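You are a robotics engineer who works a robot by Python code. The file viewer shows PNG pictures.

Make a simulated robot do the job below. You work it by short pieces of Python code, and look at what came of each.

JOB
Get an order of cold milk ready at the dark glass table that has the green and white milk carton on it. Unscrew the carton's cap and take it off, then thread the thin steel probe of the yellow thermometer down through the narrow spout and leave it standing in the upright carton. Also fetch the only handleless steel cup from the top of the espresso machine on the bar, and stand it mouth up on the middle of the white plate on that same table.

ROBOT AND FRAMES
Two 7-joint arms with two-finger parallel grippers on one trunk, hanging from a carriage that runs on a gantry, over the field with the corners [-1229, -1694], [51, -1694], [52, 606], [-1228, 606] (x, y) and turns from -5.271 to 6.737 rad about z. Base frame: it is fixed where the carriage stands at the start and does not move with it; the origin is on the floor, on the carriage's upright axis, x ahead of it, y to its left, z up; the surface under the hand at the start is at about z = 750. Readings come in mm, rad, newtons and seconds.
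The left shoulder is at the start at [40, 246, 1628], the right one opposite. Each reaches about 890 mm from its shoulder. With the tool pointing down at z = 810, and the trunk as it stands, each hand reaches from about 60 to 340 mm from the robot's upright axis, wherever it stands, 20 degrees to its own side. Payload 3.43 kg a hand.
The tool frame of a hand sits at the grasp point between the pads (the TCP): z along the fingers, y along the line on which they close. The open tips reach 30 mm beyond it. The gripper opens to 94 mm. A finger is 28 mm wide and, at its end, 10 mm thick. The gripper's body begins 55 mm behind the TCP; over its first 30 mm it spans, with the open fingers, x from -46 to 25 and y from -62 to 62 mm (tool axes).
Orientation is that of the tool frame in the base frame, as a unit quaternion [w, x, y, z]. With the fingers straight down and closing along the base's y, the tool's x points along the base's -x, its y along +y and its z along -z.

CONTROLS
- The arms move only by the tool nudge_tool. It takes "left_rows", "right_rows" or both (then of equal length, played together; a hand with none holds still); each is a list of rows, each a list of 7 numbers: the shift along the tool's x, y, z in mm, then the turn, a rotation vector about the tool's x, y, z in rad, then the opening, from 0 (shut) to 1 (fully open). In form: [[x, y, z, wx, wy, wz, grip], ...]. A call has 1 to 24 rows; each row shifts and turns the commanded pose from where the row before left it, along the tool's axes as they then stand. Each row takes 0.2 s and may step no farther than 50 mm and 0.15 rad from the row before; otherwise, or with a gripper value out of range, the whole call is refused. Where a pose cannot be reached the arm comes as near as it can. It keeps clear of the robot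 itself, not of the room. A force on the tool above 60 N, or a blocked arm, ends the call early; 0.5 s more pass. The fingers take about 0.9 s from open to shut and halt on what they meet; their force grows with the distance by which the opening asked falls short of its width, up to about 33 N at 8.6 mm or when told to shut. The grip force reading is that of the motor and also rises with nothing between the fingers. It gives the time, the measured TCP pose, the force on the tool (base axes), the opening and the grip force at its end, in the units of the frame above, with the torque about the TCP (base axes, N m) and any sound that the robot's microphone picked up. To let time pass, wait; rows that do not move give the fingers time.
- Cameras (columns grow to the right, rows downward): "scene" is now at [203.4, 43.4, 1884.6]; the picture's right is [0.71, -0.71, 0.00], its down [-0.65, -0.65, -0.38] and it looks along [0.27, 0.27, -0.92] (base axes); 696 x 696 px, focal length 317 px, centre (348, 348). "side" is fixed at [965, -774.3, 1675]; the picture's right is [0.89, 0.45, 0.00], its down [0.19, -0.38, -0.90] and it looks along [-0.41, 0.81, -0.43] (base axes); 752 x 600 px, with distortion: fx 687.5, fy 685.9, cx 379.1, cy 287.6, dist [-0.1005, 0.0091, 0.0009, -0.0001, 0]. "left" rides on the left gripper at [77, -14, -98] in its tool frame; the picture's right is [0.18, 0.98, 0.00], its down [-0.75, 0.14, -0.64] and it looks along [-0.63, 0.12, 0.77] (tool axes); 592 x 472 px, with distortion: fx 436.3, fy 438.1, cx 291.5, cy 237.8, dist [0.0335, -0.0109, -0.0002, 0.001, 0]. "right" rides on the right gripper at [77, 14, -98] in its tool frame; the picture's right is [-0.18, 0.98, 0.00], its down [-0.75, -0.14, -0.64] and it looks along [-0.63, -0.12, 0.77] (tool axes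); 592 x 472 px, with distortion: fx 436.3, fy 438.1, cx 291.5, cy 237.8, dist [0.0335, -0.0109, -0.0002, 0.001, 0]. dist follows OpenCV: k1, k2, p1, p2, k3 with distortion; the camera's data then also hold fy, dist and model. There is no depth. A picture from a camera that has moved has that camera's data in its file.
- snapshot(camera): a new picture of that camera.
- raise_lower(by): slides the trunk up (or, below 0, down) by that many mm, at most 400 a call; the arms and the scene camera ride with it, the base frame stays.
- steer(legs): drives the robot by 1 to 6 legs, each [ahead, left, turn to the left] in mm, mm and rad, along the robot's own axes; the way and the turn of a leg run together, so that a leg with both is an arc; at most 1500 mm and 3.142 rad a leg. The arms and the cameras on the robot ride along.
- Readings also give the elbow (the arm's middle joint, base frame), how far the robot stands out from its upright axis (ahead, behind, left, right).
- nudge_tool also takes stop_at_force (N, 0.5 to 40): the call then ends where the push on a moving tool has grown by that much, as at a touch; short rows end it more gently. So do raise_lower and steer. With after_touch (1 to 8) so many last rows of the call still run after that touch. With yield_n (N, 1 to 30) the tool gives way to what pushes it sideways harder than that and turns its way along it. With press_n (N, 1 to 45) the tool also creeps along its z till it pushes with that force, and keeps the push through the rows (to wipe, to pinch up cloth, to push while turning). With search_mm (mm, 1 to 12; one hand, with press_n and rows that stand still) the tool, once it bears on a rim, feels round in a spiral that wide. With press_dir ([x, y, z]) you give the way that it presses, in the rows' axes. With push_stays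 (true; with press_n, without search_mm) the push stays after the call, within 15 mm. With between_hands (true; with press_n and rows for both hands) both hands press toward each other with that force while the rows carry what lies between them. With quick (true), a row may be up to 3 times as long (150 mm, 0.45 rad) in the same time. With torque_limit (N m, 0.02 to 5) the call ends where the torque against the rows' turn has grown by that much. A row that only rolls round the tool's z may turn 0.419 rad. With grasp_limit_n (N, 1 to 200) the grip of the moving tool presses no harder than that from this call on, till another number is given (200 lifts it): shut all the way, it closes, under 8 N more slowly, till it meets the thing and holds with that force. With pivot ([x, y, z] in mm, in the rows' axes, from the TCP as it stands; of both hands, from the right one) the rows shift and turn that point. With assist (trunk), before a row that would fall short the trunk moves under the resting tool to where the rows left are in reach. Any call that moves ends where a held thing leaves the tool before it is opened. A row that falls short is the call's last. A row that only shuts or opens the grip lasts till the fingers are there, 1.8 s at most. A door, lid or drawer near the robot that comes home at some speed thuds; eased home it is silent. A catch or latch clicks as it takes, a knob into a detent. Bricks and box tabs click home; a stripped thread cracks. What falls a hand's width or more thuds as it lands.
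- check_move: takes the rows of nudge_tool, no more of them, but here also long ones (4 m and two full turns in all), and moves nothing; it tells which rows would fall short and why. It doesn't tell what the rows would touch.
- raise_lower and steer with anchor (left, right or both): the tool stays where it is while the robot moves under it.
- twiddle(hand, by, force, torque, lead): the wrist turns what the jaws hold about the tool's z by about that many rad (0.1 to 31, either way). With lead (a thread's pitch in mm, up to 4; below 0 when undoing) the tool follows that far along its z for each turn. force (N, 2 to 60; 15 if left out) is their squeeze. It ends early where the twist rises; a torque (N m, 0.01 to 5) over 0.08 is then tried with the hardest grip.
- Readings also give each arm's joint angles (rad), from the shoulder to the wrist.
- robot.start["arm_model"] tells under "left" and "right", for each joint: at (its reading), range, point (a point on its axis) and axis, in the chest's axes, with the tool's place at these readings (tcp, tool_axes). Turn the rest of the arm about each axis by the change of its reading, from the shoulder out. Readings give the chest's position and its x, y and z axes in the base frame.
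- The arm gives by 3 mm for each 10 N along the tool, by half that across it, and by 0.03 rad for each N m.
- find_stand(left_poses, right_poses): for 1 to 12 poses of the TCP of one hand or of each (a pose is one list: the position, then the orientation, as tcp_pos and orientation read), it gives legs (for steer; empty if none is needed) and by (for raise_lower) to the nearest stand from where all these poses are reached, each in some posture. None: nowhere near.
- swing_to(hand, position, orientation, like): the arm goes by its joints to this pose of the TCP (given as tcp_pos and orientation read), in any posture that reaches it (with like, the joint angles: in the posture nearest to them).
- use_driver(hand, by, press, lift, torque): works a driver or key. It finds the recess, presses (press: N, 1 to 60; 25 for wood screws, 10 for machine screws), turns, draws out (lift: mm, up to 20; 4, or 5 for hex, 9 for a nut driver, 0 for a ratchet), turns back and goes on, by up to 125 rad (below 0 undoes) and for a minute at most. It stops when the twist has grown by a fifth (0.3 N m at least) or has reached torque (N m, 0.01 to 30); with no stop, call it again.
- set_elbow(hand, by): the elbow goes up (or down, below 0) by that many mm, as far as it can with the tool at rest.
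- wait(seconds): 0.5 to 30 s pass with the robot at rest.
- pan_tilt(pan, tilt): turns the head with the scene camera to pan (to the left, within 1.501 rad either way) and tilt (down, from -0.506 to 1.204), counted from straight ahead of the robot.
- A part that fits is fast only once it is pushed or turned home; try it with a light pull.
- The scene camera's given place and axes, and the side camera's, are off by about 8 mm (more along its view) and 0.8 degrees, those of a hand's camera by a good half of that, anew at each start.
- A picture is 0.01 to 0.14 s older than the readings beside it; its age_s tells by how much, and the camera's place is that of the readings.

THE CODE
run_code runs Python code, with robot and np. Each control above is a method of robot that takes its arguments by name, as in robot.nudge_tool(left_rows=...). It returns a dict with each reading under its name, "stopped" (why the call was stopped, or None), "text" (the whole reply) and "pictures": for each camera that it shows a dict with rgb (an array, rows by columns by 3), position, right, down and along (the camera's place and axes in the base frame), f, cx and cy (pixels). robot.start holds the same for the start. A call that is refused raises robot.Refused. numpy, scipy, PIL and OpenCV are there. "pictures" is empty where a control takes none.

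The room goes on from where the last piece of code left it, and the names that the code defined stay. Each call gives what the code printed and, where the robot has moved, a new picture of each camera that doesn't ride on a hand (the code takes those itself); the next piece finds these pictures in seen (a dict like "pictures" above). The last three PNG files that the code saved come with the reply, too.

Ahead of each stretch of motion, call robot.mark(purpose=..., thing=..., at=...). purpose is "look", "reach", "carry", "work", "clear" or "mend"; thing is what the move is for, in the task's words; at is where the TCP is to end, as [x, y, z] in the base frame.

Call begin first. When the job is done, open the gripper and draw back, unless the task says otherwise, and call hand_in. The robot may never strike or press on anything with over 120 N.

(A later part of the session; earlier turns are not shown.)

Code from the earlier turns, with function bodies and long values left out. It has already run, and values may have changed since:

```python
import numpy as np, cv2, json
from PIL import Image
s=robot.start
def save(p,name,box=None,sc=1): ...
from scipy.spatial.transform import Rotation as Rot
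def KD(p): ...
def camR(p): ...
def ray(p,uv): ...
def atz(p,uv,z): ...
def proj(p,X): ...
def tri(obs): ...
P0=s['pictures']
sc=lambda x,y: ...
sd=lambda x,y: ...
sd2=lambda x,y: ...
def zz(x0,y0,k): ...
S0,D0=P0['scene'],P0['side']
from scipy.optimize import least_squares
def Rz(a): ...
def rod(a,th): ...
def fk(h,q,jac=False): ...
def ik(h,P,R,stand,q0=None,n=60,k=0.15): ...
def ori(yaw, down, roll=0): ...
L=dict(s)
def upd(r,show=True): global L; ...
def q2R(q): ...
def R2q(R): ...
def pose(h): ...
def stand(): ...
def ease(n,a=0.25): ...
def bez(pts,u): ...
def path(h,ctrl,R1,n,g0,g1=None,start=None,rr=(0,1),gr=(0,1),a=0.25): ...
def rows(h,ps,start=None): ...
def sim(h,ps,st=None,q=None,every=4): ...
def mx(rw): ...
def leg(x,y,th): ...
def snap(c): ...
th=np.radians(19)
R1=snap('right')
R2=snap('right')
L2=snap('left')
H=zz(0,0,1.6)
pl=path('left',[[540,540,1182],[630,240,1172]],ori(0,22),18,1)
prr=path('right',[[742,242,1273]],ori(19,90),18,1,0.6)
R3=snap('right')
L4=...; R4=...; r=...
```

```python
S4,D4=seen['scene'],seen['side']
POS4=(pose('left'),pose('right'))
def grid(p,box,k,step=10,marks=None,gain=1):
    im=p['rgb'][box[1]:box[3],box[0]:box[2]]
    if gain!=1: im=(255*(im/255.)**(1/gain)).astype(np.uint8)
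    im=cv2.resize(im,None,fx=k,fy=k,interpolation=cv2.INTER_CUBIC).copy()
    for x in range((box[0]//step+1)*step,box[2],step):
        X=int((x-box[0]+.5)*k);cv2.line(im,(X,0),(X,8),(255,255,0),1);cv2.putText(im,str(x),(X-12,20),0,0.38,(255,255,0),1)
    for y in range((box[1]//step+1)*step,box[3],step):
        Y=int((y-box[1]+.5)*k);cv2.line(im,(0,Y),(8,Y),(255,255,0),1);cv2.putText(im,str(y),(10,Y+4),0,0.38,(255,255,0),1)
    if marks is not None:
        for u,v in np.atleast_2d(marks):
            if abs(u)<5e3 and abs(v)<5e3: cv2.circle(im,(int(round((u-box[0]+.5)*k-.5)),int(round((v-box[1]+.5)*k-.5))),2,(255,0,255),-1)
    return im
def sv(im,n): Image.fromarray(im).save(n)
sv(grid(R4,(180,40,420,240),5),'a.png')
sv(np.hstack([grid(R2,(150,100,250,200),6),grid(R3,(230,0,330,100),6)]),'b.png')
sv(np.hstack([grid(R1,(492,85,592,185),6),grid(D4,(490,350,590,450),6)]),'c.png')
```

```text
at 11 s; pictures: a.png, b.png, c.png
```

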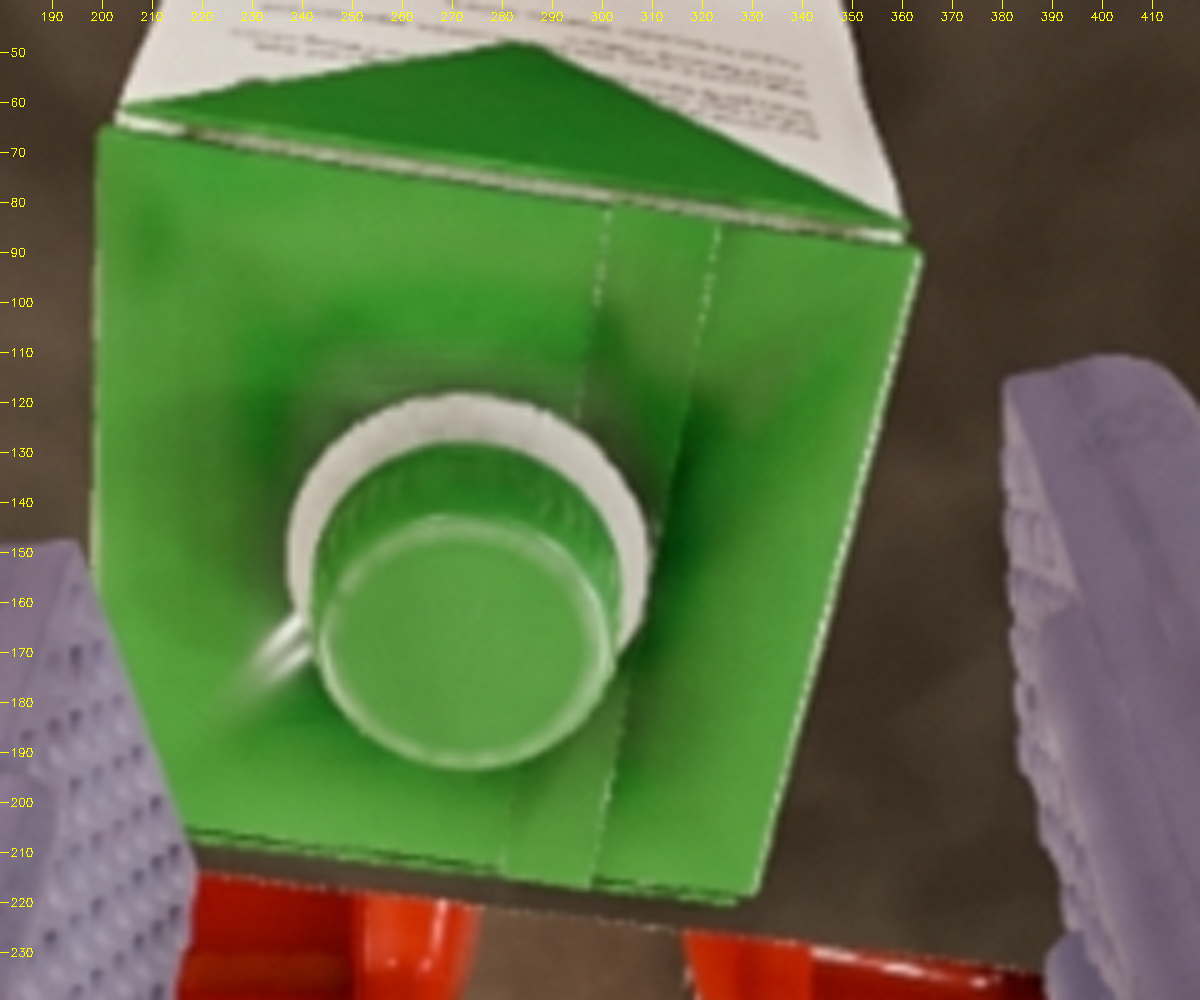

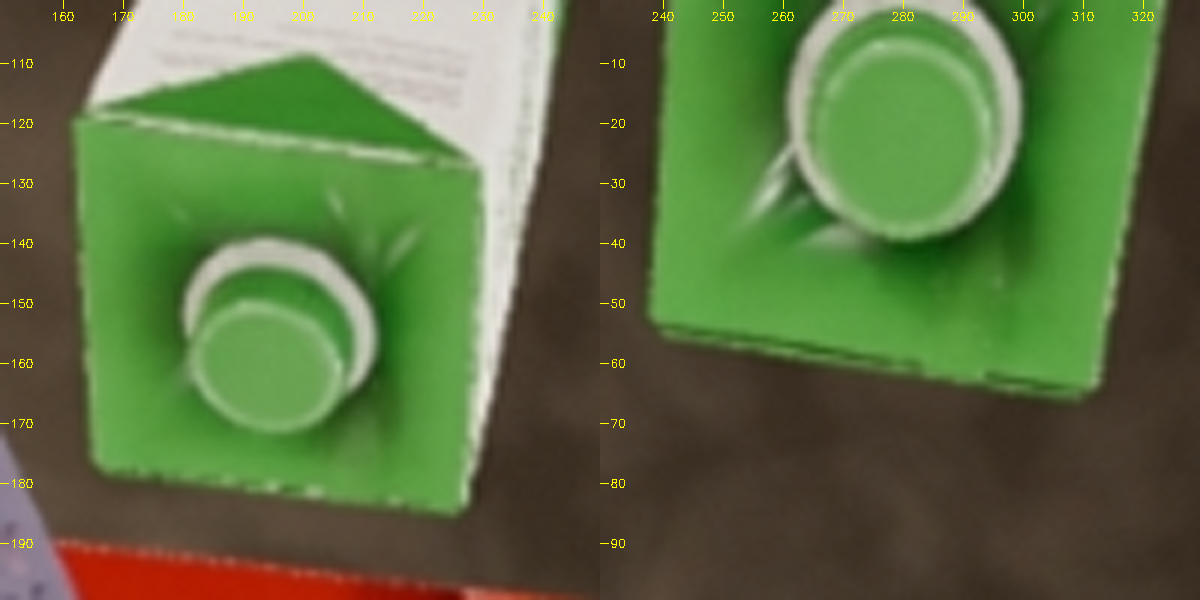

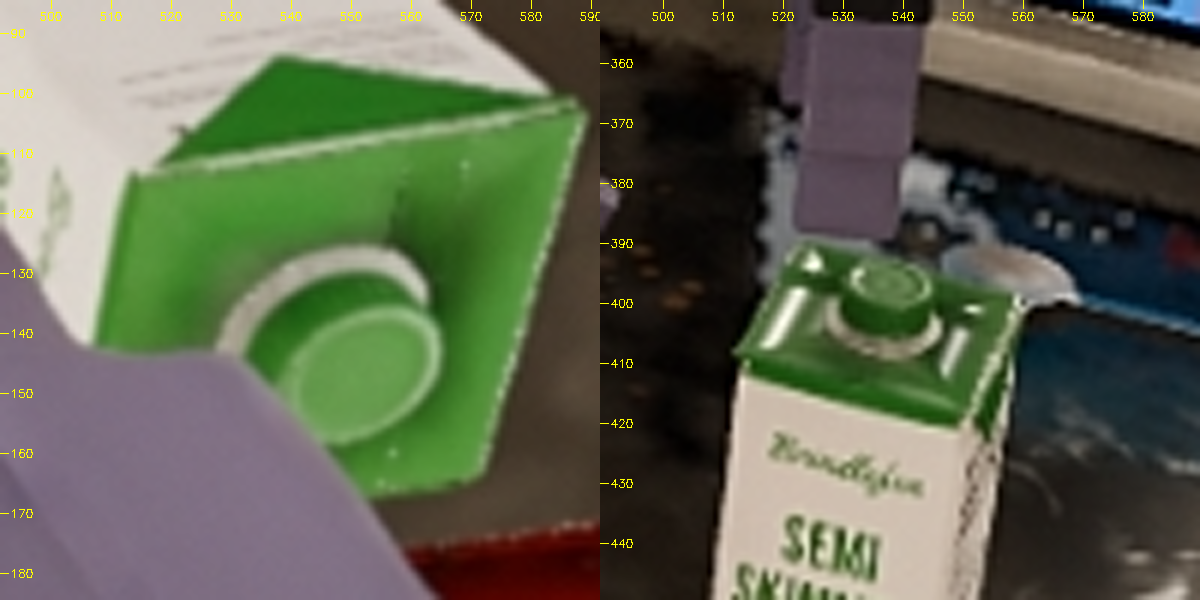

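```python
CAL={c:np.zeros(6) for c in('scene','side','left','right')}
def cor(p,c,cal=None):
    v=(cal or CAL)[c];R=camR(p);U,_,Vt=np.linalg.svd(R);R=U@Vt
    R2_=R@Rot.from_rotvec(v[3:]).as_matrix();q=dict(p)
    q['position']=p['position']+R@v[:3];q['right'],q['down'],q['along']=R2_.T;return q
Z4=zz(180,40,5);Z2=zz(150,100,6);Z3=zz(130,0,6);Z1=zz(492,85,6);ZD=zz(390,350,6)
R0=P0['right'];L0=P0['left']
OB=[] # (cam,pic,name,uv,sigma)
def ob(c,p,d,sg=0.8):
    for k,uv in d.items(): OB.append((c,p,k,np.array(uv,float),sg))
ob('right',R4,dict(cap=Z4(466,645),c1=Z4(99,126),c2=Z4(923,252),c3=Z4(757,897),flap=Z4(522,40)),1.2)
ob('right',R2,dict(cap=Z2(266,367),c1=Z2(74,119),c2=Z2(484,170),c3=Z2(465,513),c4=Z2(94,467),flap=Z2(310,52),n2=H(133,76)))
ob('right',R3,dict(cap=Z3(903,138),c3=Z3(1099,390),c4=Z3(649,318)))
ob('right',R1,dict(cap=Z1(362,374),c1=Z1(131,180),c2=Z1(586,109),c3=Z1(480,477),flap=Z1(280,54),n2=H(541,129),n4=H(385,102)))
ob('right',R0,dict(n2=H(567,129),n4=H(411,105)))
ob('side',D4,dict(cap=ZD(891,279),c1=ZD(735,350),c2=ZD(798,243),c3=ZD(1022,295),c4=ZD(966,419)))
ob('side',D0,dict(n1=sd(475,645),n2=sd(689,800),n3=sd(274,795),tip=sd(435,605),root=sd(268,545)))
ob('scene',S0,dict(n1=sc(671,530),n2=sc(802,467),n3=sc(752,672),n4=sc(887,598),tip=sc(645,540),root=sc(574,614),cap=sc(708,208),c1=sc(710,266),c4=sc(761,216),c3=sc(703,168),c2=sc(649,217)))
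ob('left',L4,dict(flap=H(419,235),c1=H(304,316),c2=H(505,346)),2)
KN=[] # known points (cam,pic,fn(a)->X,uv,sg)
def kn(c,p,PR,loc,uv,sg=1.0): KN.append((c,p,PR,np.array(loc,float),np.array(uv,float),sg))
def tool_of(p,c):
    R=camR(p);U,_,Vt=np.linalg.svd(R);R=U@Vt;Rt=R@MOUNT[c][1].T;return p['position']-Rt@MOUNT[c][0],Rt
MOUNT={}
for c,p,PR in(('left',L4,POS4[0]),('right',R4,POS4[1])):
    R=camR(p);U,_,Vt=np.linalg.svd(R);R=U@Vt
    MOUNT[c]=(PR[1].T@(p['position']-PR[0]),PR[1].T@R);print(c,MOUNT[c])
    PR0=(np.array(s[c+'_tcp_pos']),q2R(s[c+'_orientation']));print(PR0[1].T@(P0[c]['position']-PR0[0]),PR0[1].T@camR(P0[c]))
kn('right',R4,POS4[1],(14,-29.05,30),Z4(75,540));kn('right',R4,POS4[1],(14,29.05,30),Z4(1003,378));kn('right',R4,POS4[1],(-14,-29.05,30),Z4(197,868))
for loc,uv in [((14,-47,30),(229,251)),((-14,-47,30),(275,350)),((14,47,30),(706,168)),((-14,47,30),(700,295))]: kn('right',R4,POS4[1],loc,H(*uv),1.5)
for loc,uv in [((14,-47,30),(221,169)),((-14,-47,30),(227,290)),((14,47,30),(689,253)),((-14,47,30),(643,352))]: kn('left',L4,POS4[0],loc,H(*uv),1.5)
for loc,uv in [((14,-29,30),(307,439)),((-14,-29,30),(341,417)),((14,29,30),(472,486)),((-14,29,30),(490,458))]: kn('left',L4,POS4[1],loc,H(*uv),2.5)
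for c,p,PR,loc,uv,sg in KN: print(c,loc,uv,proj(p,PR[0]+PR[1]@loc)-uv)
def BA(verbose=True):
    global CAL,PT
    names=sorted({o[2] for o in OB});names=[n for n in names if sum(o[2]==n for o in OB)>1]
    X0=[tri([(o[1],o[3]) for o in OB if o[2]==n])[0] for n in names];cs=list(CAL)
    def un(x): return {c:x[6*i:6*i+6] for i,c in enumerate(cs)},dict(zip(names,x[26:].reshape(-1,3))),x[24:26]
    def f(x):
        cal,pt,a=un(x);r=[];cache={}
        def cp(c,p):
            if id(p) not in cache: cache[id(p)]=cor(p,c,cal)
            return cache[id(p)]
        for c,p,n,uv,sg in OB:
            if n in pt: r+=list((proj(cp(c,p),pt[n])-uv)/sg)
        for c,p,PR,loc,uv,sg in KN: r+=list((proj(cp(c,p),PR[0]+PR[1]@(loc+[np.sign(loc[0])*a[0],np.sign(loc[1])*a[1],0]))-uv)/sg)
        for c in cs:
            k=1 if c in('scene','side') else .55
            r+=list(cal[c]/(k*np.array([5,5,9,.009,.009,.009])))
        return np.array(r+[a[0]/1.,a[1]/.7])
    so=least_squares(f,np.r_[np.zeros(26),np.ravel(X0)],x_scale=np.r_[np.tile([1,1,1,.002,.002,.002],4),np.ones(2+3*len(names))],loss='soft_l1',f_scale=1.5)
    CAL,PT,a=un(so.x)
    if verbose:
        print('rms',np.sqrt(np.mean(so.fun**2)),'max',np.abs(so.fun).max(),a)
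        for c in cs: print(c,CAL[c][:3],np.degrees(CAL[c][3:]))
        for n in names: print(n,PT[n])
BA()
```

```text
left (array([ 76.945, -14.726, -96.726]), array([[ 0.184, -0.753, -0.632],
       [ 0.983,  0.142,  0.117],
       [ 0.002, -0.643,  0.766]]))
[ 78.  -15.  -97.8] [[ 0.184 -0.754 -0.631]
 [ 0.983  0.141  0.118]
 [ 0.    -0.642  0.767]]
right (array([ 79.15 ,  12.858, -96.679]), array([[-0.184, -0.754, -0.631],
       [ 0.983, -0.142, -0.116],
       [-0.002, -0.642,  0.767]]))
[ 77.072  14.154 -96.2  ] [[-0.186 -0.752 -0.632]
 [ 0.983 -0.142 -0.12 ]
 [ 0.001 -0.643  0.766]]
right [ 14.   -29.05  30.  ] [194.6 147.6] [6.809 9.711]
right [14.   29.05 30.  ] [380.2 115.2] [-0.001 11.355]
right [-14.   -29.05  30.  ] [219.  213.2] [ 6.38  10.596]
right [ 14. -47.  30.] [142.938 156.688] [6.455 9.379]
right [-14. -47.  30.] [171.688 218.562] [ 7.144 12.264]
right [14. 47. 30.] [441.062 104.812] [-1.488 11.311]
right [-14.  47.  30.] [437.312 184.188] [-0.421  7.43 ]
left [ 14. -47.  30.] [137.938 105.438] [11.524  4.52 ]
left [-14. -47.  30.] [141.688 181.062] [9.721 5.598]
left [14. 47. 30.] [430.438 157.938] [11.116  2.652]
left [-14.  47.  30.] [401.688 219.812] [9.156 6.644]
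left [ 14. -29.  30.] [191.688 274.188] [10.226  7.165]
left [-14. -29.  30.] [212.938 260.438] [9.304 4.978]
left [14. 29. 30.] [294.812 303.562] [7.198 5.574]
left [-14.  29.  30.] [306.062 286.062] [6.949 3.618]
rms 0.7315133879992521 max 2.9801895627716846 [-0.407  0.905]
scene [1.994 1.419 7.739] [-0.007 -0.065  0.109]
side [-0.383  1.534 11.498] [-0.138 -0.01   0.041]
left [ 2.459  1.731 -2.864] [-0.162  0.411 -0.047]
right [0.476 3.872 1.096] [0.17  0.233 0.071]
c1 [727.687 203.447 971.797]
c2 [727.828 269.68  971.55 ]
c3 [793.714 269.917 971.826]
c4 [793.207 204.536 971.597]
cap [759.958 237.023 987.332]
flap [725.454 236.396 940.704]
n1 [617.74   96.147 751.216]
n2 [750.935  49.562 749.597]
n3 [570.123 -37.566 749.652]
n4 [702.73  -80.09  758.908]
root [492.577 105.518 760.793]
tip [590.502 106.096 758.943]
at 11 s; pictures: none, as the robot has not moved
```

```python
robot.mark(purpose='reach',thing="milk carton",at=[748,237,902])
r=upd(robot.raise_lower(by=-115,anchor='both'))
pl=path('left',[[680,237,915],[748,237,902]],ori(0,20),8,1)
prr=path('right',[[759,237,1034]],ori(19,90),8,0.6,0.45)
print(mx(rows('left',pl)),robot.check_move(left_rows=rows('left',pl),right_rows=rows('right',prr))['text'])
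sim('left',pl);sim('right',prr)
c=cor(R4,'right');print('cap dia',np.linalg.norm(atz(c,Z4(316,640),986)-atz(c,Z4(617,650),986)),'flange',np.linalg.norm(atz(c,Z4(287,550),973)-atz(c,Z4(653,560),973)))
for z in (973,975,977): print(z,np.linalg.norm(atz(c,Z4(466,441),z)[:2]-PT['cap'][:2]))
```

```text
stopped: None t 12.5
  left [629.7, 242.0, 950.4] F [-0.3, 0.7, 0.1] T [-0.01, 0.01, -0.04] w 94.0 gf 0.0 q [0.209, -0.14, -0.7, 1.407, 0.393, -0.475, -0.007]
  right [740.4, 242.1, 1048.5] F [-0.8, -0.5, 0.6] T [-0.01, 0.01, -0.02] w 58.1 gf 0.0 q [1.021, -0.162, -0.133, 0.75, 0.148, -1.784, 0.058]
  base [42.4, 136.8, 0.328] [44.0, 137.6, 1340.3]
  extra {'right hand out of reach, approached as far as the arm can': 'row 1'}
(np.float64(20.4), np.float64(0.006)) every row is in reach
left 0 [635. 241. 947.] [ 0.27 -0.1  -0.78  1.37  0.42 -0.49  0.09] 0.0 0.3 elb [ 124.  366. 1023.] wr [ 459.  241. 1018.]
left 4 [705. 238. 913.] [ 0.56 -0.15 -0.97  0.9   0.39 -0.35  0.46] 0.0 0.25 elb [ 209.  373. 1070.] wr [528. 237. 980.]
left 7 [748. 237. 902.] [ 0.77 -0.33 -1.08  0.39  0.36 -0.17  0.73] 0.0 0.08 elb [ 262.  330. 1127.] wr [569. 237. 967.]
right 0 [ 741.  242. 1048.] [ 1.02 -0.16 -0.13  0.76  0.14 -1.79  0.06] 0.0 0.22 elb [ 427.   69. 1192.] wr [ 742.  242. 1238.]
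right 4 [ 753.  239. 1039.] [ 1.06 -0.15 -0.1   0.66  0.08 -1.73  0.1 ] 0.0 0.25 elb [ 434.   68. 1204.] wr [ 753.  239. 1229.]
right 7 [ 759.  237. 1034.] [ 1.09 -0.15 -0.08  0.59  0.03 -1.69  0.14] 0.0 0.25 elb [ 439.   67. 1213.] wr [ 759.  237. 1224.]
cap dia 25.462012746203794 flange 32.468890851760264
973 11.315385130721396
975 12.264235375469967
977 13.214061263475692
at 12 s; pictures: scene, side
```

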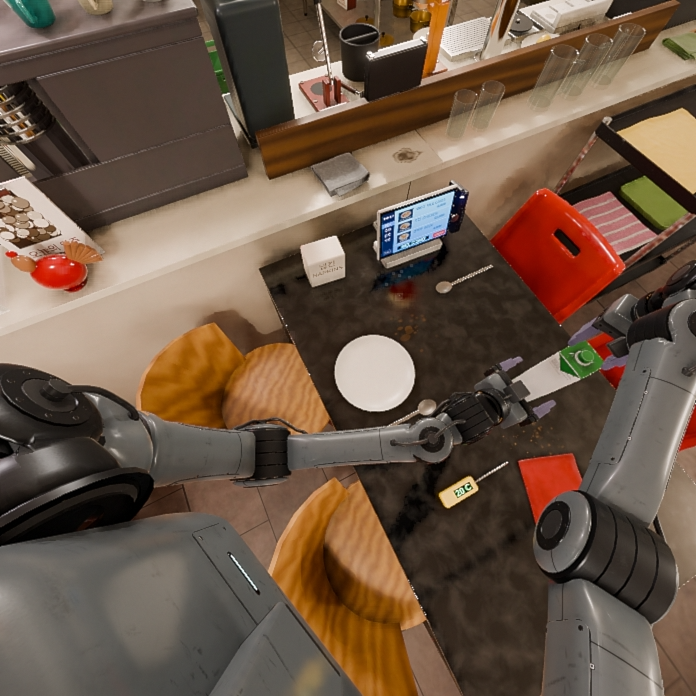

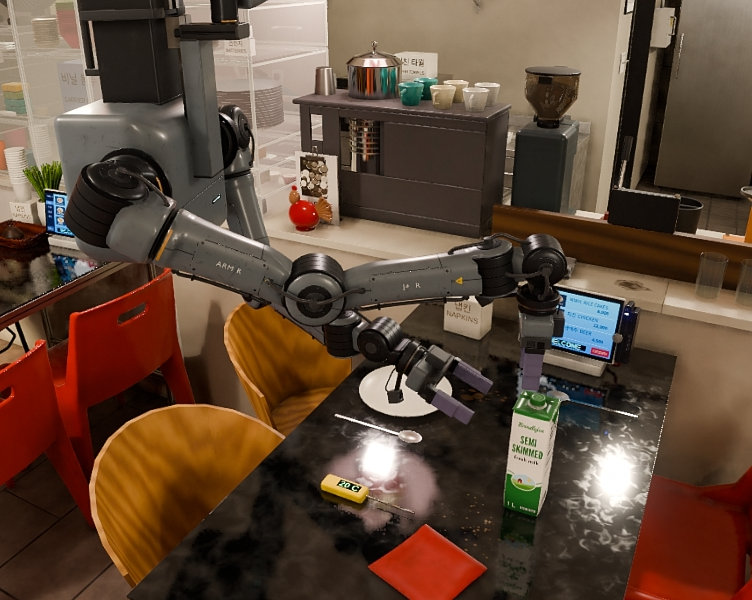

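```python
robot.mark(purpose='reach',thing="milk carton",at=[747,237,910])
pl=path('left',[[680,237,925],[747,237,910]],ori(0,24),8,1)
prr=path('right',[[759,237,1032]],ori(19,90),8,0.6,0.45)
ck=robot.check_move(left_rows=rows('left',pl),right_rows=rows('right',prr))['text'];print(ck)
if ck.startswith('every'):
    r=upd(robot.nudge_tool(left_rows=rows('left',pl),right_rows=rows('right',prr)))
    R5=snap('right');save(R5,'a.png',None,1.6)
    L5=snap('left');save(L5,'b.png',None,1.6)
    print(pose('left'),pose('right'))
```

```text
every row is in reach
stopped: None t 15.3
  left [747.9, 236.9, 909.0] F [0.3, -0.2, -0.3] T [-0.02, 0.05, 0.01] w 94.0 gf 0.1 q [0.696, -0.325, -0.777, 0.545, 0.298, -0.229, 0.391]
  right [758.5, 236.5, 1029.8] F [-0.1, 0.8, -0.3] T [0.01, -0.02, 0.0] w 41.7 gf 0.0 q [1.091, -0.157, -0.098, 0.579, 0.126, -1.672, 0.052]
  base [42.4, 136.8, 0.328] [44.0, 137.6, 1340.0]
  extra {"left joints allow a turn about the tool's z of": [5.411, 0.0], "right joints allow a turn about the tool's z of": [3.316, -3.665]}
(array([747.9, 236.9, 909. ]), array([[-0.401, -0.003,  0.916],
       [-0.001,  1.   ,  0.003],
       [-0.916,  0.001, -0.401]])) (array([ 758.5,  236.5, 1029.8]), array([[-0.946, -0.324,  0.006],
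       [-0.324,  0.946,  0.003],
       [-0.006,  0.001, -1.   ]]))
at 15 s; pictures: scene, side, a.png, b.png
```

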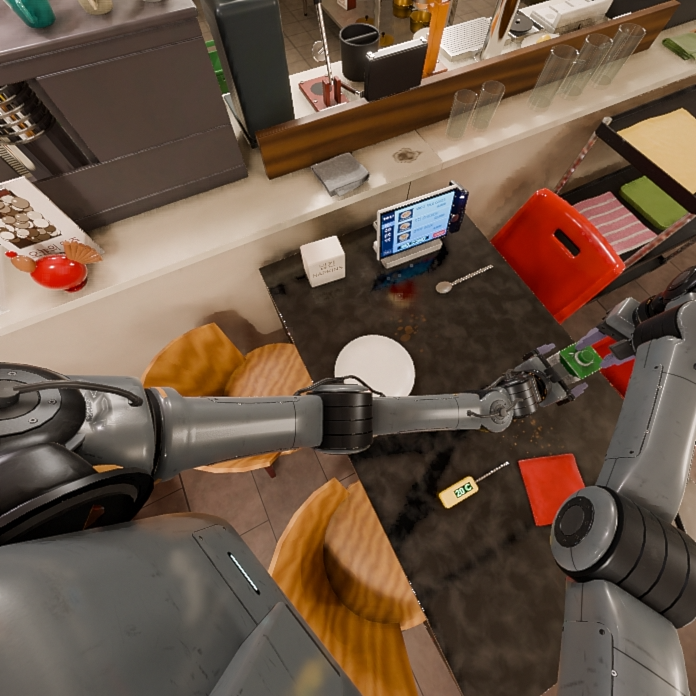

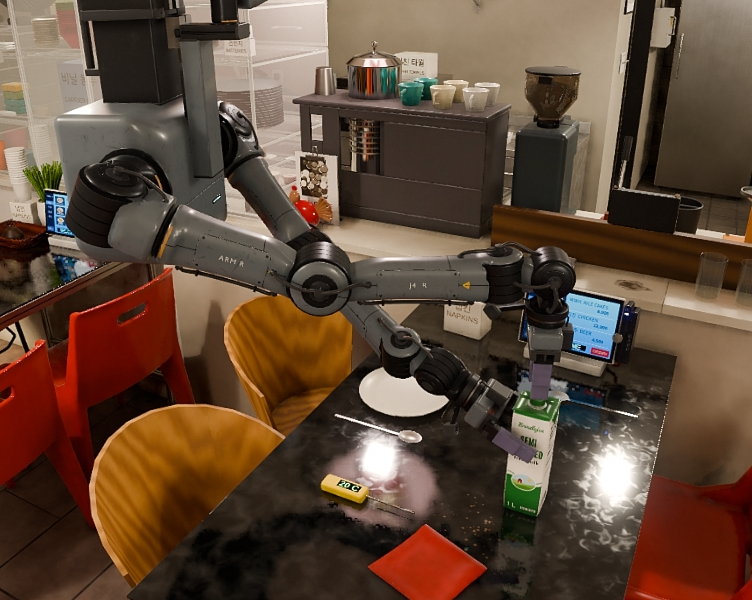

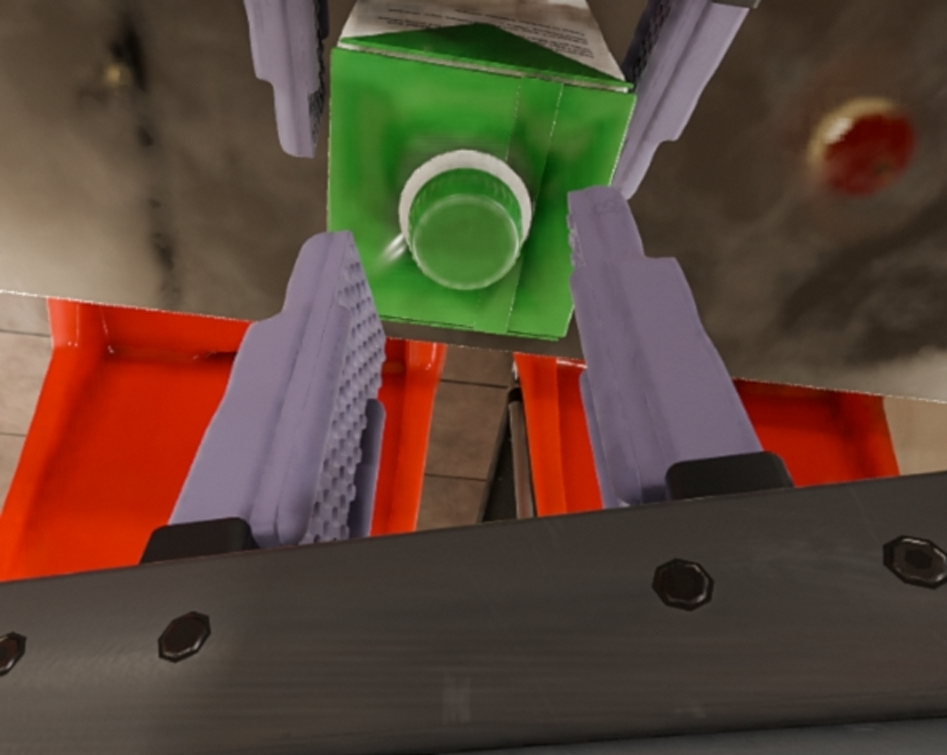

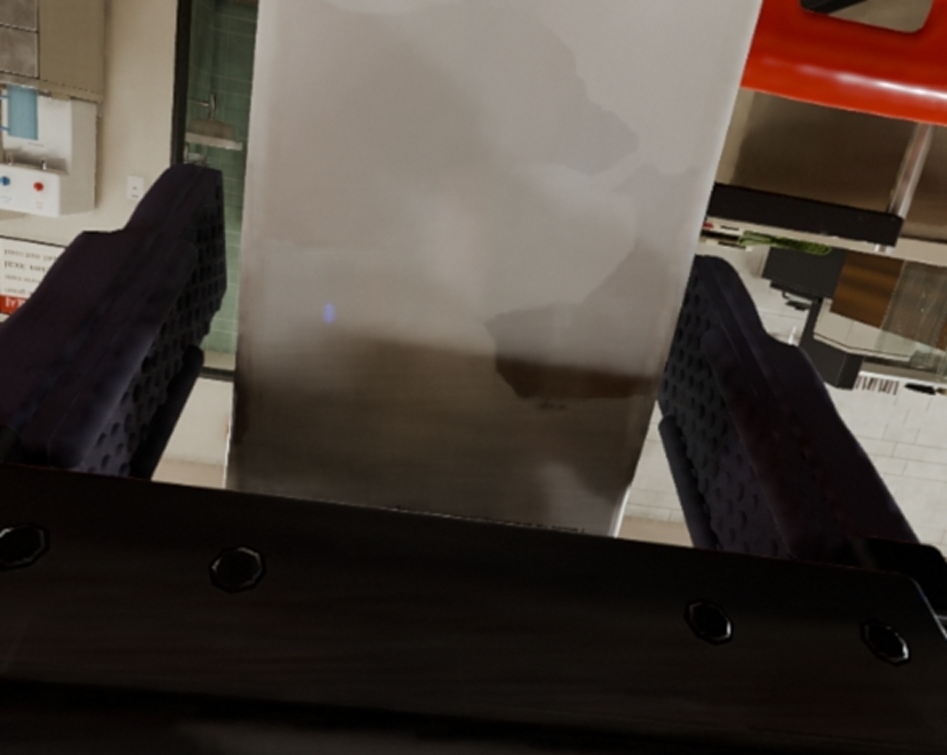

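```python
def atx(p,uv,x):
    o,v=ray(p,uv); return o+v*(x-o[0])/v[0]
c=cor(L5,'left')
e=[atx(c,H(*uv),729) for uv in [(258,10),(226,480),(760,10),(621,530)]];print(e)
mid=np.mean([a[1] for a in e]);print(mid)
if abs(mid-237)<2.5:
    r=upd(robot.nudge_tool(left_rows=[[0,0,0,0,0,0,0]],grasp_limit_n=18))
    R6=snap('right');sv(grid(R6,(180,10,420,220),5,marks=proj(cor(R6,'right'),[PT[k] for k in('cap','c1','c2','c3','c4')])),'a.png')
```

```text
[array([729.   , 202.813, 864.241]), array([729.   , 203.678, 931.988]), array([729.   , 270.049, 851.567]), array([729.   , 269.642, 932.535])]
236.54565946244736
stopped: None t 17.4
  left [748.0, 236.5, 909.2] F [-1.0, 0.1, 0.1] T [0.11, -0.03, 0.02] w 71.5 gf 16.8 q [0.696, -0.325, -0.775, 0.546, 0.297, -0.229, 0.391]
  right [758.5, 236.3, 1029.7] F [0.4, -0.6, -0.1] T [0.01, -0.02, 0.01] w 41.7 gf 0.0 q [1.091, -0.157, -0.098, 0.579, 0.126, -1.67, 0.052]
  base [42.4, 136.8, 0.328] [44.0, 137.5, 1340.0]
  extra {'left_mean force': [-0.16, -0.13, 0.11], 'right_mean force': [-0.08, -0.28, -0.21], "left joints allow a turn about the tool's z of": [5.411, 0.0]}
at 17 s; pictures: scene, side, a.png
```

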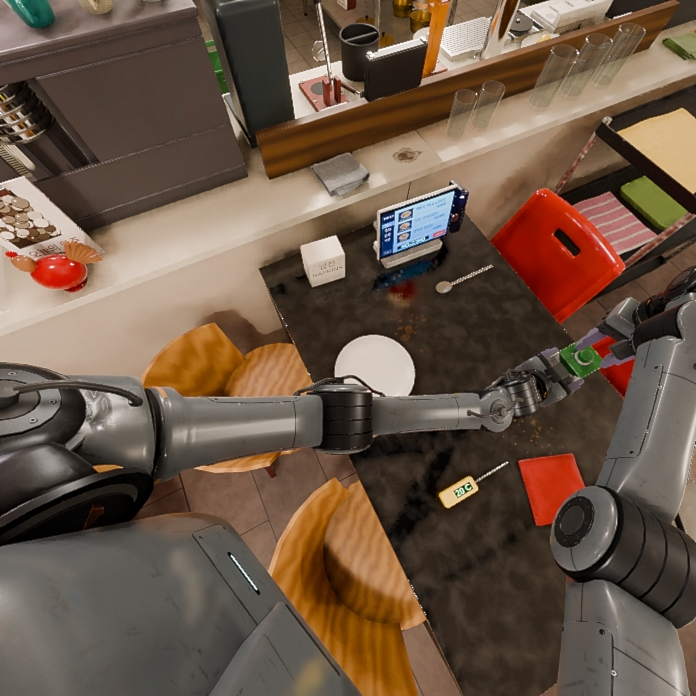

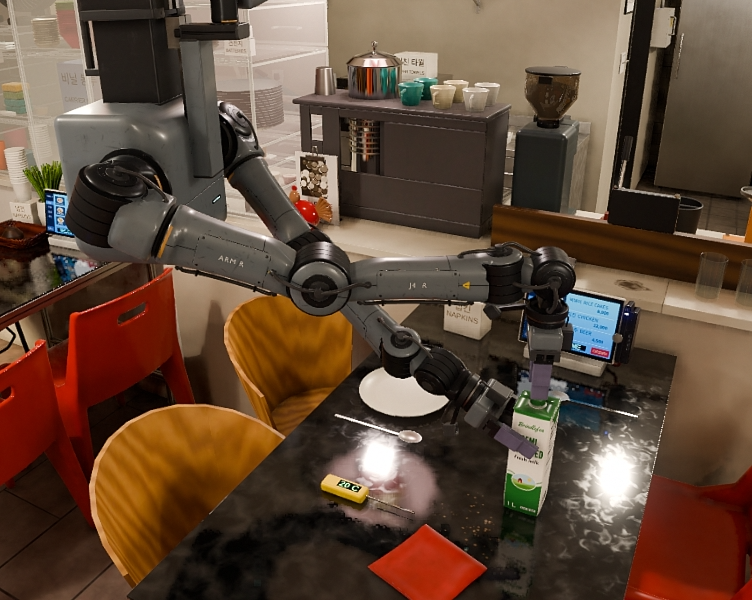

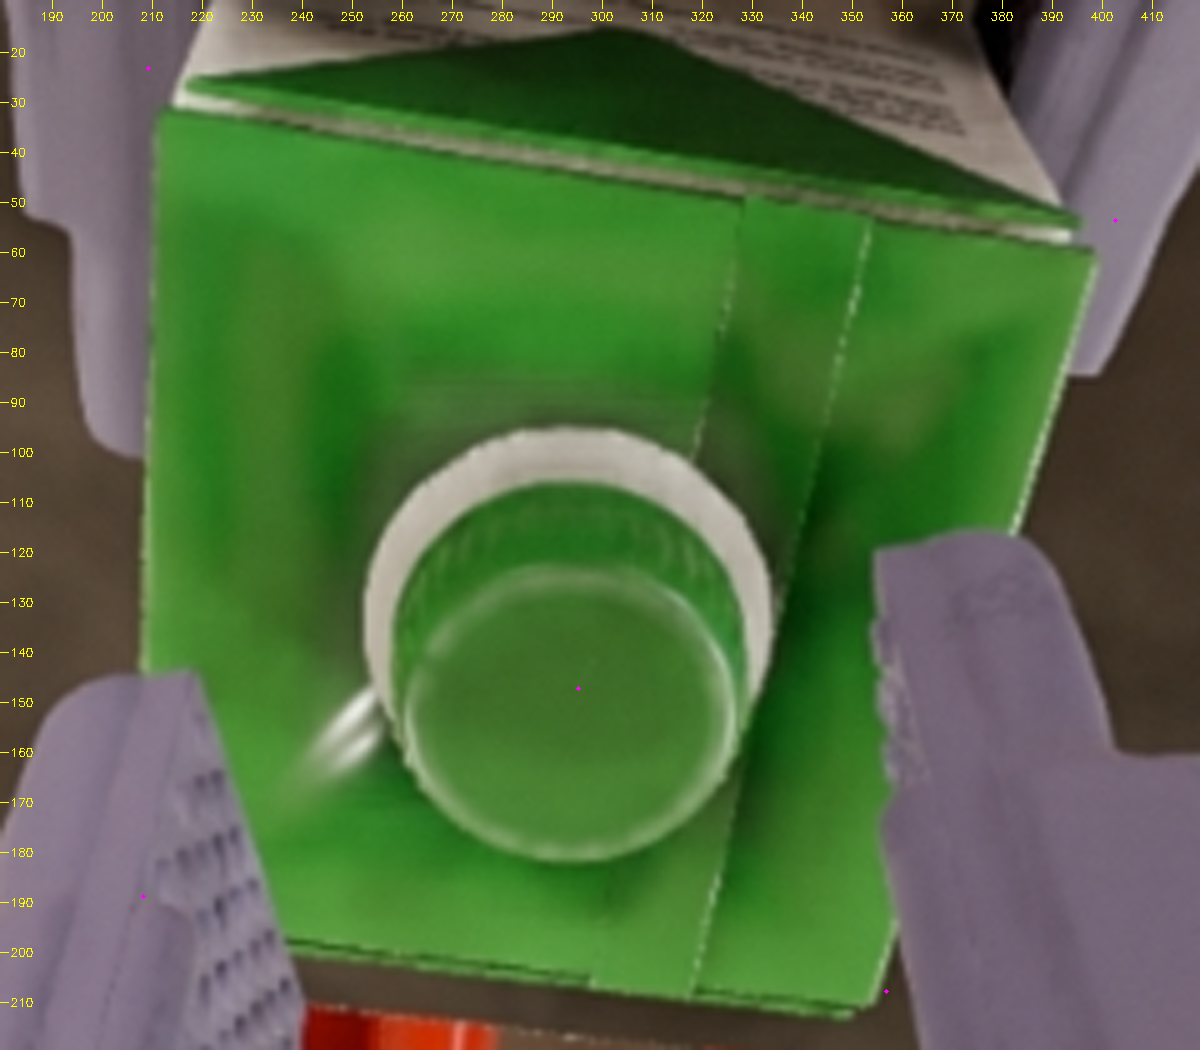

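```python
TM={}
for c_,p,PR in(('left',L4,POS4[0]),('right',R4,POS4[1])):
    q=cor(p,c_);TM[c_]=(PR[1].T@(q['position']-PR[0]),PR[1].T@camR(q));print(c_,TM[c_])
def hcam(p,c,PR=None):
    P,R=PR or pose(c);q=dict(p);q['position']=P+R@TM[c][0];q['right'],q['down'],q['along']=(R@TM[c][1]).T;return q
def fkb(h):
    P,R,_=fk(h,L[h+'_joint angles']);Rc=np.array(L['chest axes']).T;return Rc@P+L['chest position'],Rc@R
Z6=zz(180,10,5);o6=dict(c1=Z6(158,108),c2=Z6(1100,254),c3=Z6(875,1008),cap=Z6(571,716))
c=hcam(R6,'right')
so=least_squares(lambda d:np.ravel([proj(c,PT[k]+d)-uv for k,uv in o6.items()]),np.zeros(3))
print(so.x,so.fun);P,R=pose('right');capb=PT['cap']+so.x;print('cap in tool',R.T@(capb-P),capb,P,fkb('right'))
print(R6['position'],R5['position'],c['position'])
```

```text
left (array([  77.905,  -12.399, -100.028]), array([[ 0.189, -0.751, -0.633],
       [ 0.982,  0.143,  0.125],
       [-0.003, -0.645,  0.764]]))
right (array([ 75.452,  12.648, -98.324]), array([[-0.182, -0.755, -0.63 ],
       [ 0.983, -0.144, -0.112],
       [-0.006, -0.639,  0.769]]))
[ 0.524  0.415 -2.438] [-0.979  0.347 -0.242  0.313  0.5   -0.265  0.911 -0.49 ]
cap in tool [-2.052  0.376 44.815] [760.482 237.438 984.894] [ 758.5  236.3 1029.7] (array([ 759.235,  236.877, 1030.332]), array([[-0.946, -0.325,  0.007],
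       [-0.325,  0.946,  0.001],
       [-0.007, -0.001, -1.   ]]))
[ 681.4  223.1 1126.8] [ 681.4  223.3 1126.8] [ 682.661  223.585 1127.718]
at 17 s; pictures: none, as the robot has not moved
```

```python
robot.mark(purpose='reach',thing="carton's cap",at=[760,237,1006])
u=np.diff(np.r_[0,ease(4)])
r=upd(robot.nudge_tool(right_rows=[[-1.9*k,0.3*k,24.2*k,0,0,0,0.45] for k in u]))
R7=snap('right');save(R7,'a.png',None,1.6)
```

```text
stopped: None t 18.6
  left [748.0, 236.4, 909.2] F [-0.4, -1.1, -0.2] T [0.06, -0.04, -0.03] w 71.5 gf 17.1 q [0.696, -0.325, -0.777, 0.545, 0.297, -0.229, 0.391]
  right [761.1, 237.1, 1005.8] F [-0.7, -0.4, -0.7] T [0.0, 0.03, -0.01] w 41.7 gf 0.0 q [1.117, -0.161, -0.082, 0.464, 0.113, -1.581, 0.063]
  base [42.4, 136.8, 0.328] [44.0, 137.5, 1340.0]
  extra {"right joints allow a turn about the tool's z of": [3.142, -3.491]}
at 19 s; pictures: scene, side, a.png
```

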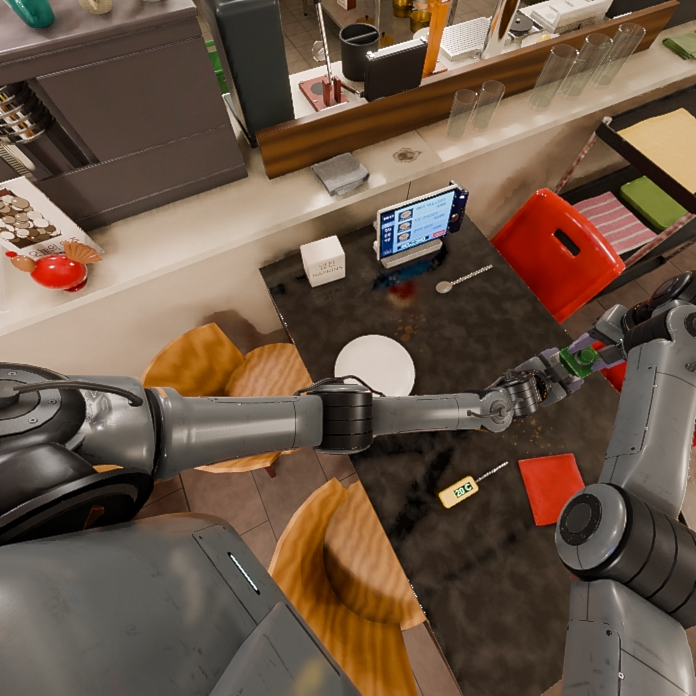

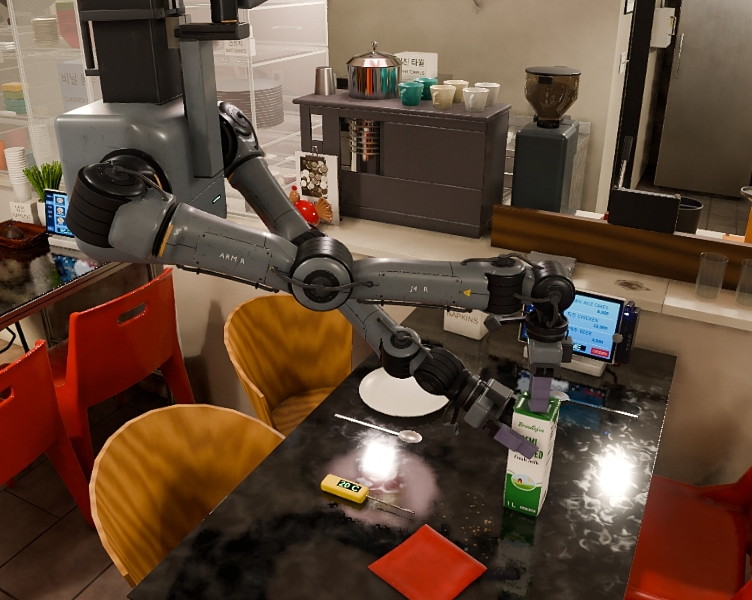

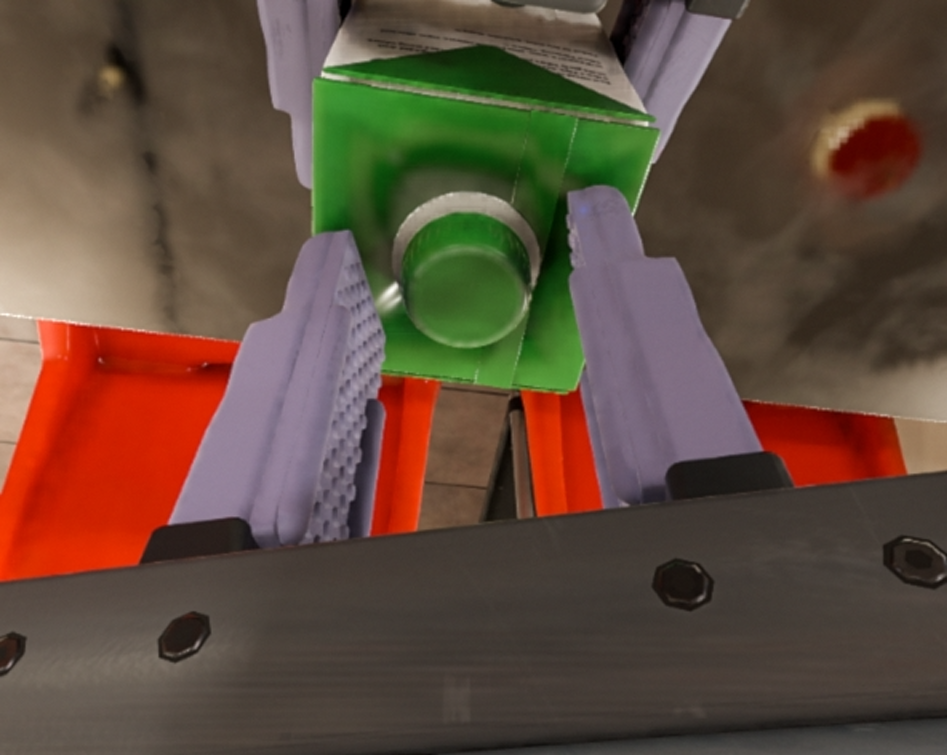

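```python
c=hcam(R7,'right');o7=dict(c1=H(313,78),c2=H(659,128),c3=H(577,391),cap=H(467,296))
so=least_squares(lambda d:np.ravel([proj(c,PT[k]+d)-uv for k,uv in o7.items()]),np.zeros(3))
P,R=pose('right');ct=R.T@(PT['cap']+so.x-P);print('cap in tool',ct,so.fun)
if np.hypot(ct[0],ct[1])<1.8 and 18<ct[2]<23:
    robot.mark(purpose='work',thing="carton's cap",at=[760,237,1010])
    r=upd(robot.twiddle(hand='right',by=-12,force=25,torque=1.0,lead=-3))
    print(r['text'][-700:])
    R8=snap('right');save(R8,'a.png',None,1.6)
```

```text
cap in tool [-0.036 -0.314 20.38 ] [-0.912 -0.152  0.606  1.177 -0.371 -1.067  0.673 -0.214]
stopped: it has come off its thread and is still held t 33.2
  left [748.0, 236.4, 909.1] F [0.2, -0.2, 0.4] T [0.07, 0.01, 0.01] w 71.5 gf 16.9 q [0.695, -0.321, -0.775, 0.553, 0.297, -0.234, 0.389]
  right [760.7, 236.0, 1015.5] F [-0.8, -0.1, 0.5] T [0.02, -0.01, 0.01] w 26.4 gf 21.9 q [1.215, -0.105, -0.061, 0.314, -0.456, -1.532, -2.58]
  base [42.4, 136.8, 0.328] [42.7, 136.3, 1339.3]
  extra {'fingers rolled': -6.283, 'strokes': 3}
0.6, 1112.8]
right_tcp_pos: [760.7, 236.0, 1015.5]
right_orientation: [0.001, 0.986, 0.169, -0.001]
right_wrist_force: [-0.8, -0.1, 0.5]
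right_torque: [0.02, -0.01, 0.01]
right_grip_width: 26.4
right_grip_force: 21.9
right_joint angles: [1.215, -0.105, -0.061, 0.314, -0.456, -1.532, -2.58]
right_elbow: [457.0, 55.9, 1252.1]
trunk travel left (down, up): [-493.0, 288.0]
robot x, y, heading: [42.4, 136.8, 0.328]
stands out: [816.0, 94.0, 319.0, 309.0]
chest position: [42.7, 136.3, 1339.3]
chest axes: [[0.9478, 0.3188, -0.0001], [-0.3188, 0.9478, -0.0001], [0.0001, 0.0001, 1.0]]
head pan, tilt: [0.785, 1.18]
fingers rolled: -6.283
strokes: 3
stopped: it has come off its thread and is still held
at 33 s; pictures: scene, side, a.png
```

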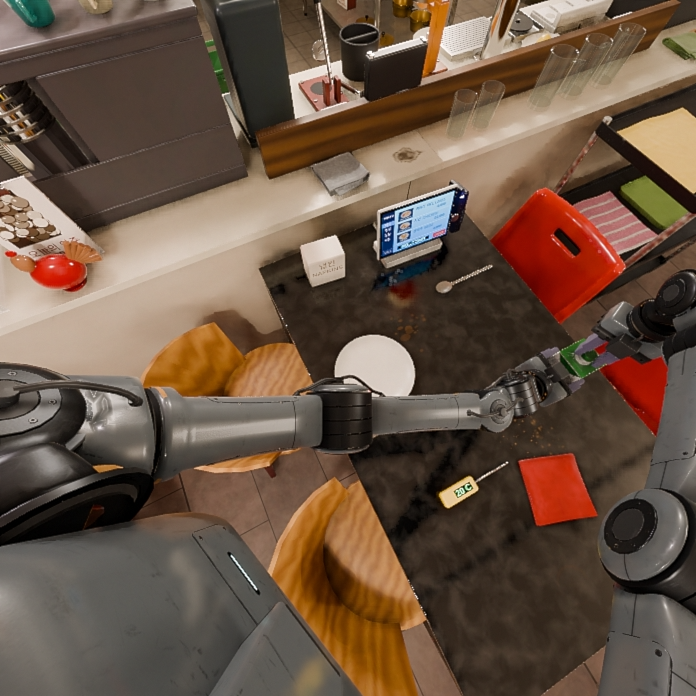

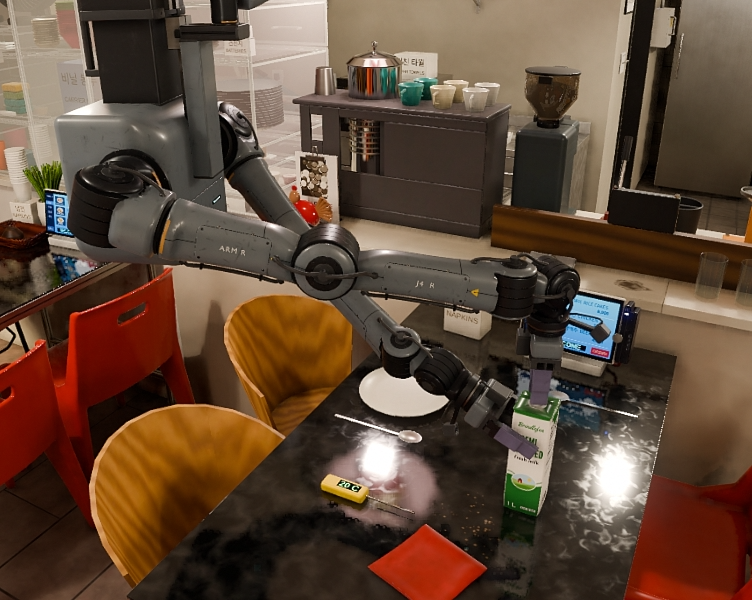

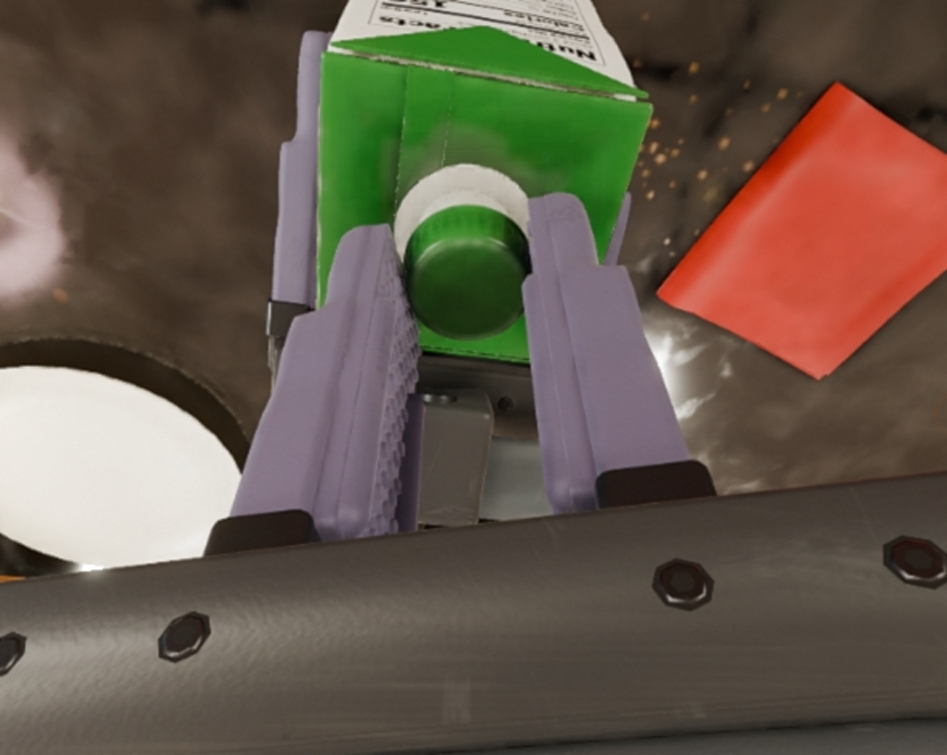

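```python
robot.mark(purpose='carry',thing="carton's cap",at=[505,5,783])
u=np.diff(np.r_[0,ease(4)])
r=upd(robot.nudge_tool(right_rows=[[0,0,-36*k,0,0,0,0] for k in u],grasp_limit_n=20))
R9=snap('right');PR9=pose('right');sv(grid(R9,(180,0,420,220),4.5),'a.png')
def yawpath(h,ctrl,y0,y1,n,g0,rr=(0,1)):
    P,R=pose(h);u=ease(n);Ps=bez([P]+ctrl,u);k=np.clip((u-rr[0])/(rr[1]-rr[0]),0,1)
    t=np.linspace(0,1,n+1)[1:]
    return [(p,ori(y0+(y1-y0)*kk,90),g0) for p,kk in zip(Ps,ease(n,0.08))]
pr_=yawpath('right',[[700,90,1075],[510,5,1000],[505,5,900],[505,5,795]],199.4,15,24,0)
print(mx(rows('right',pr_)),robot.check_move(right_rows=rows('right',pr_))['text']);sim('right',pr_,every=3)
for uv in [(440,490),(447,509),(478,489),(470,476),(508,462),(518,459),(534,526)]: print(atz(cor(seen['scene'],'scene'),uv,760))
```

```text
stopped: None t 34.5
  left [747.9, 236.5, 909.1] F [0.4, -0.9, -0.2] T [0.09, 0.03, -0.08] w 71.5 gf 17.3 q [0.695, -0.321, -0.775, 0.553, 0.297, -0.234, 0.391]
  right [760.2, 236.2, 1051.5] F [-0.3, 0.3, 0.7] T [0.01, -0.03, -0.02] w 26.4 gf 21.3 q [1.223, -0.106, -0.007, 0.393, -0.555, -1.632, -2.498]
  base [42.4, 136.8, 0.328] [42.6, 136.3, 1339.3]
  extra {"right joints allow a turn about the tool's z of": [6.283, -0.524]}
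(np.float64(26.6), np.float64(0.144)) right hand would fall short: row 7, 8, 9, 10, 11 (row 7: joint 6 at its end (1 is at the shoulder); short by 17.0 mm and 0.087 rad; another posture of the arm reaches the last pose; with assist the robot looks for a place from which the rows are in reach)
right 0 [ 759.  232. 1052.] [ 1.2  -0.1   0.02  0.45 -0.61 -1.66 -2.41] 0.0 0.3 elb [ 457.   51. 1245.] wr [ 759.  232. 1242.]
right 3 [ 740.  197. 1055.] [ 1.   -0.12  0.16  0.82 -0.7  -1.89 -2.01] 0.0 0.12 elb [ 432.   47. 1183.] wr [ 740.  197. 1245.]
right 5 [ 712.  159. 1053.] [ 0.81 -0.13  0.15  1.18 -0.48 -2.01 -1.98] 5.9 0.0 elb [ 397.   40. 1129.] wr [ 712.  159. 1243.]
right 6 [ 694.  139. 1050.] [ 0.72 -0.11  0.09  1.33 -0.31 -2.01 -1.98] 24.9 0.0 elb [ 380.   27. 1105.] wr [ 694.  139. 1240.]
right 7 [ 676.  120. 1045.] [ 0.63 -0.07  0.04  1.45 -0.16 -2.01 -1.97] 40.3 0.0 elb [ 366.   10. 1085.] wr [ 676.  120. 1235.]
right 8 [ 657.  103. 1038.] [ 0.56 -0.03 -0.    1.56 -0.05 -2.01 -1.92] 53.3 0.0 elb [ 351.   -8. 1068.] wr [ 657.  103. 1229.]
right 9 [ 637.   87. 1029.] [ 0.48  0.   -0.03  1.65  0.03 -2.01 -1.83] 62.7 0.0 elb [ 335.  -24. 1054.] wr [ 637.   87. 1221.]
right 10 [ 618.   72. 1019.] [ 0.41  0.03 -0.04  1.73  0.08 -2.01 -1.73] 67.3 0.0 elb [ 318.  -40. 1041.] wr [ 618.   72. 1210.]
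right 11 [ 599.   58. 1006.] [ 0.33  0.05 -0.04  1.81  0.11 -2.01 -1.61] 66.2 0.0 elb [ 298.  -53. 1030.] wr [ 599.   58. 1198.]
right 12 [580.  46. 992.] [ 0.26  0.06 -0.04  1.87  0.13 -2.01 -1.49] 58.8 0.0 elb [ 277.  -65. 1020.] wr [ 580.   46. 1183.]
right 13 [563.  35. 975.] [ 0.18  0.07 -0.04  1.91  0.16 -2.01 -1.37] 45.2 0.0 elb [ 255.  -77. 1013.] wr [ 563.   35. 1166.]
right 14 [546.  26. 956.] [ 0.11  0.09 -0.04  1.94  0.19 -2.01 -1.25] 25.4 0.0 elb [ 233.  -88. 1007.] wr [ 546.   26. 1146.]
right 15 [533.  18. 935.] [ 0.04  0.1  -0.05  1.96  0.24 -2.01 -1.14] 0.5 0.0 elb [ 214. -100. 1004.] wr [ 533.   18. 1125.]
right 18 [508.   6. 861.] [-0.08  0.1  -0.08  1.88  0.4  -1.81 -0.84] 0.0 0.2 elb [ 175. -112. 1001.] wr [ 508.    6. 1051.]
right 21 [505.   5. 808.] [-0.08  0.06 -0.08  1.74  0.56 -1.66 -0.57] 0.0 0.34 elb [167. -99. 999.] wr [505.   5. 998.]
right 23 [505.   5. 795.] [-0.08  0.04 -0.08  1.7   0.6  -1.63 -0.45] 0.0 0.38 elb [167. -92. 999.] wr [505.   5. 985.]
[409.373 123.594 760.   ]
[401.902  82.035 760.   ]
[491.698  84.977 760.   ]
[491.239 117.361 760.   ]
[593.267 102.157 760.   ]
[619.645  96.792 760.   ]
[561.086 -36.286 760.   ]
at 34 s; pictures: scene, side, a.png
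```

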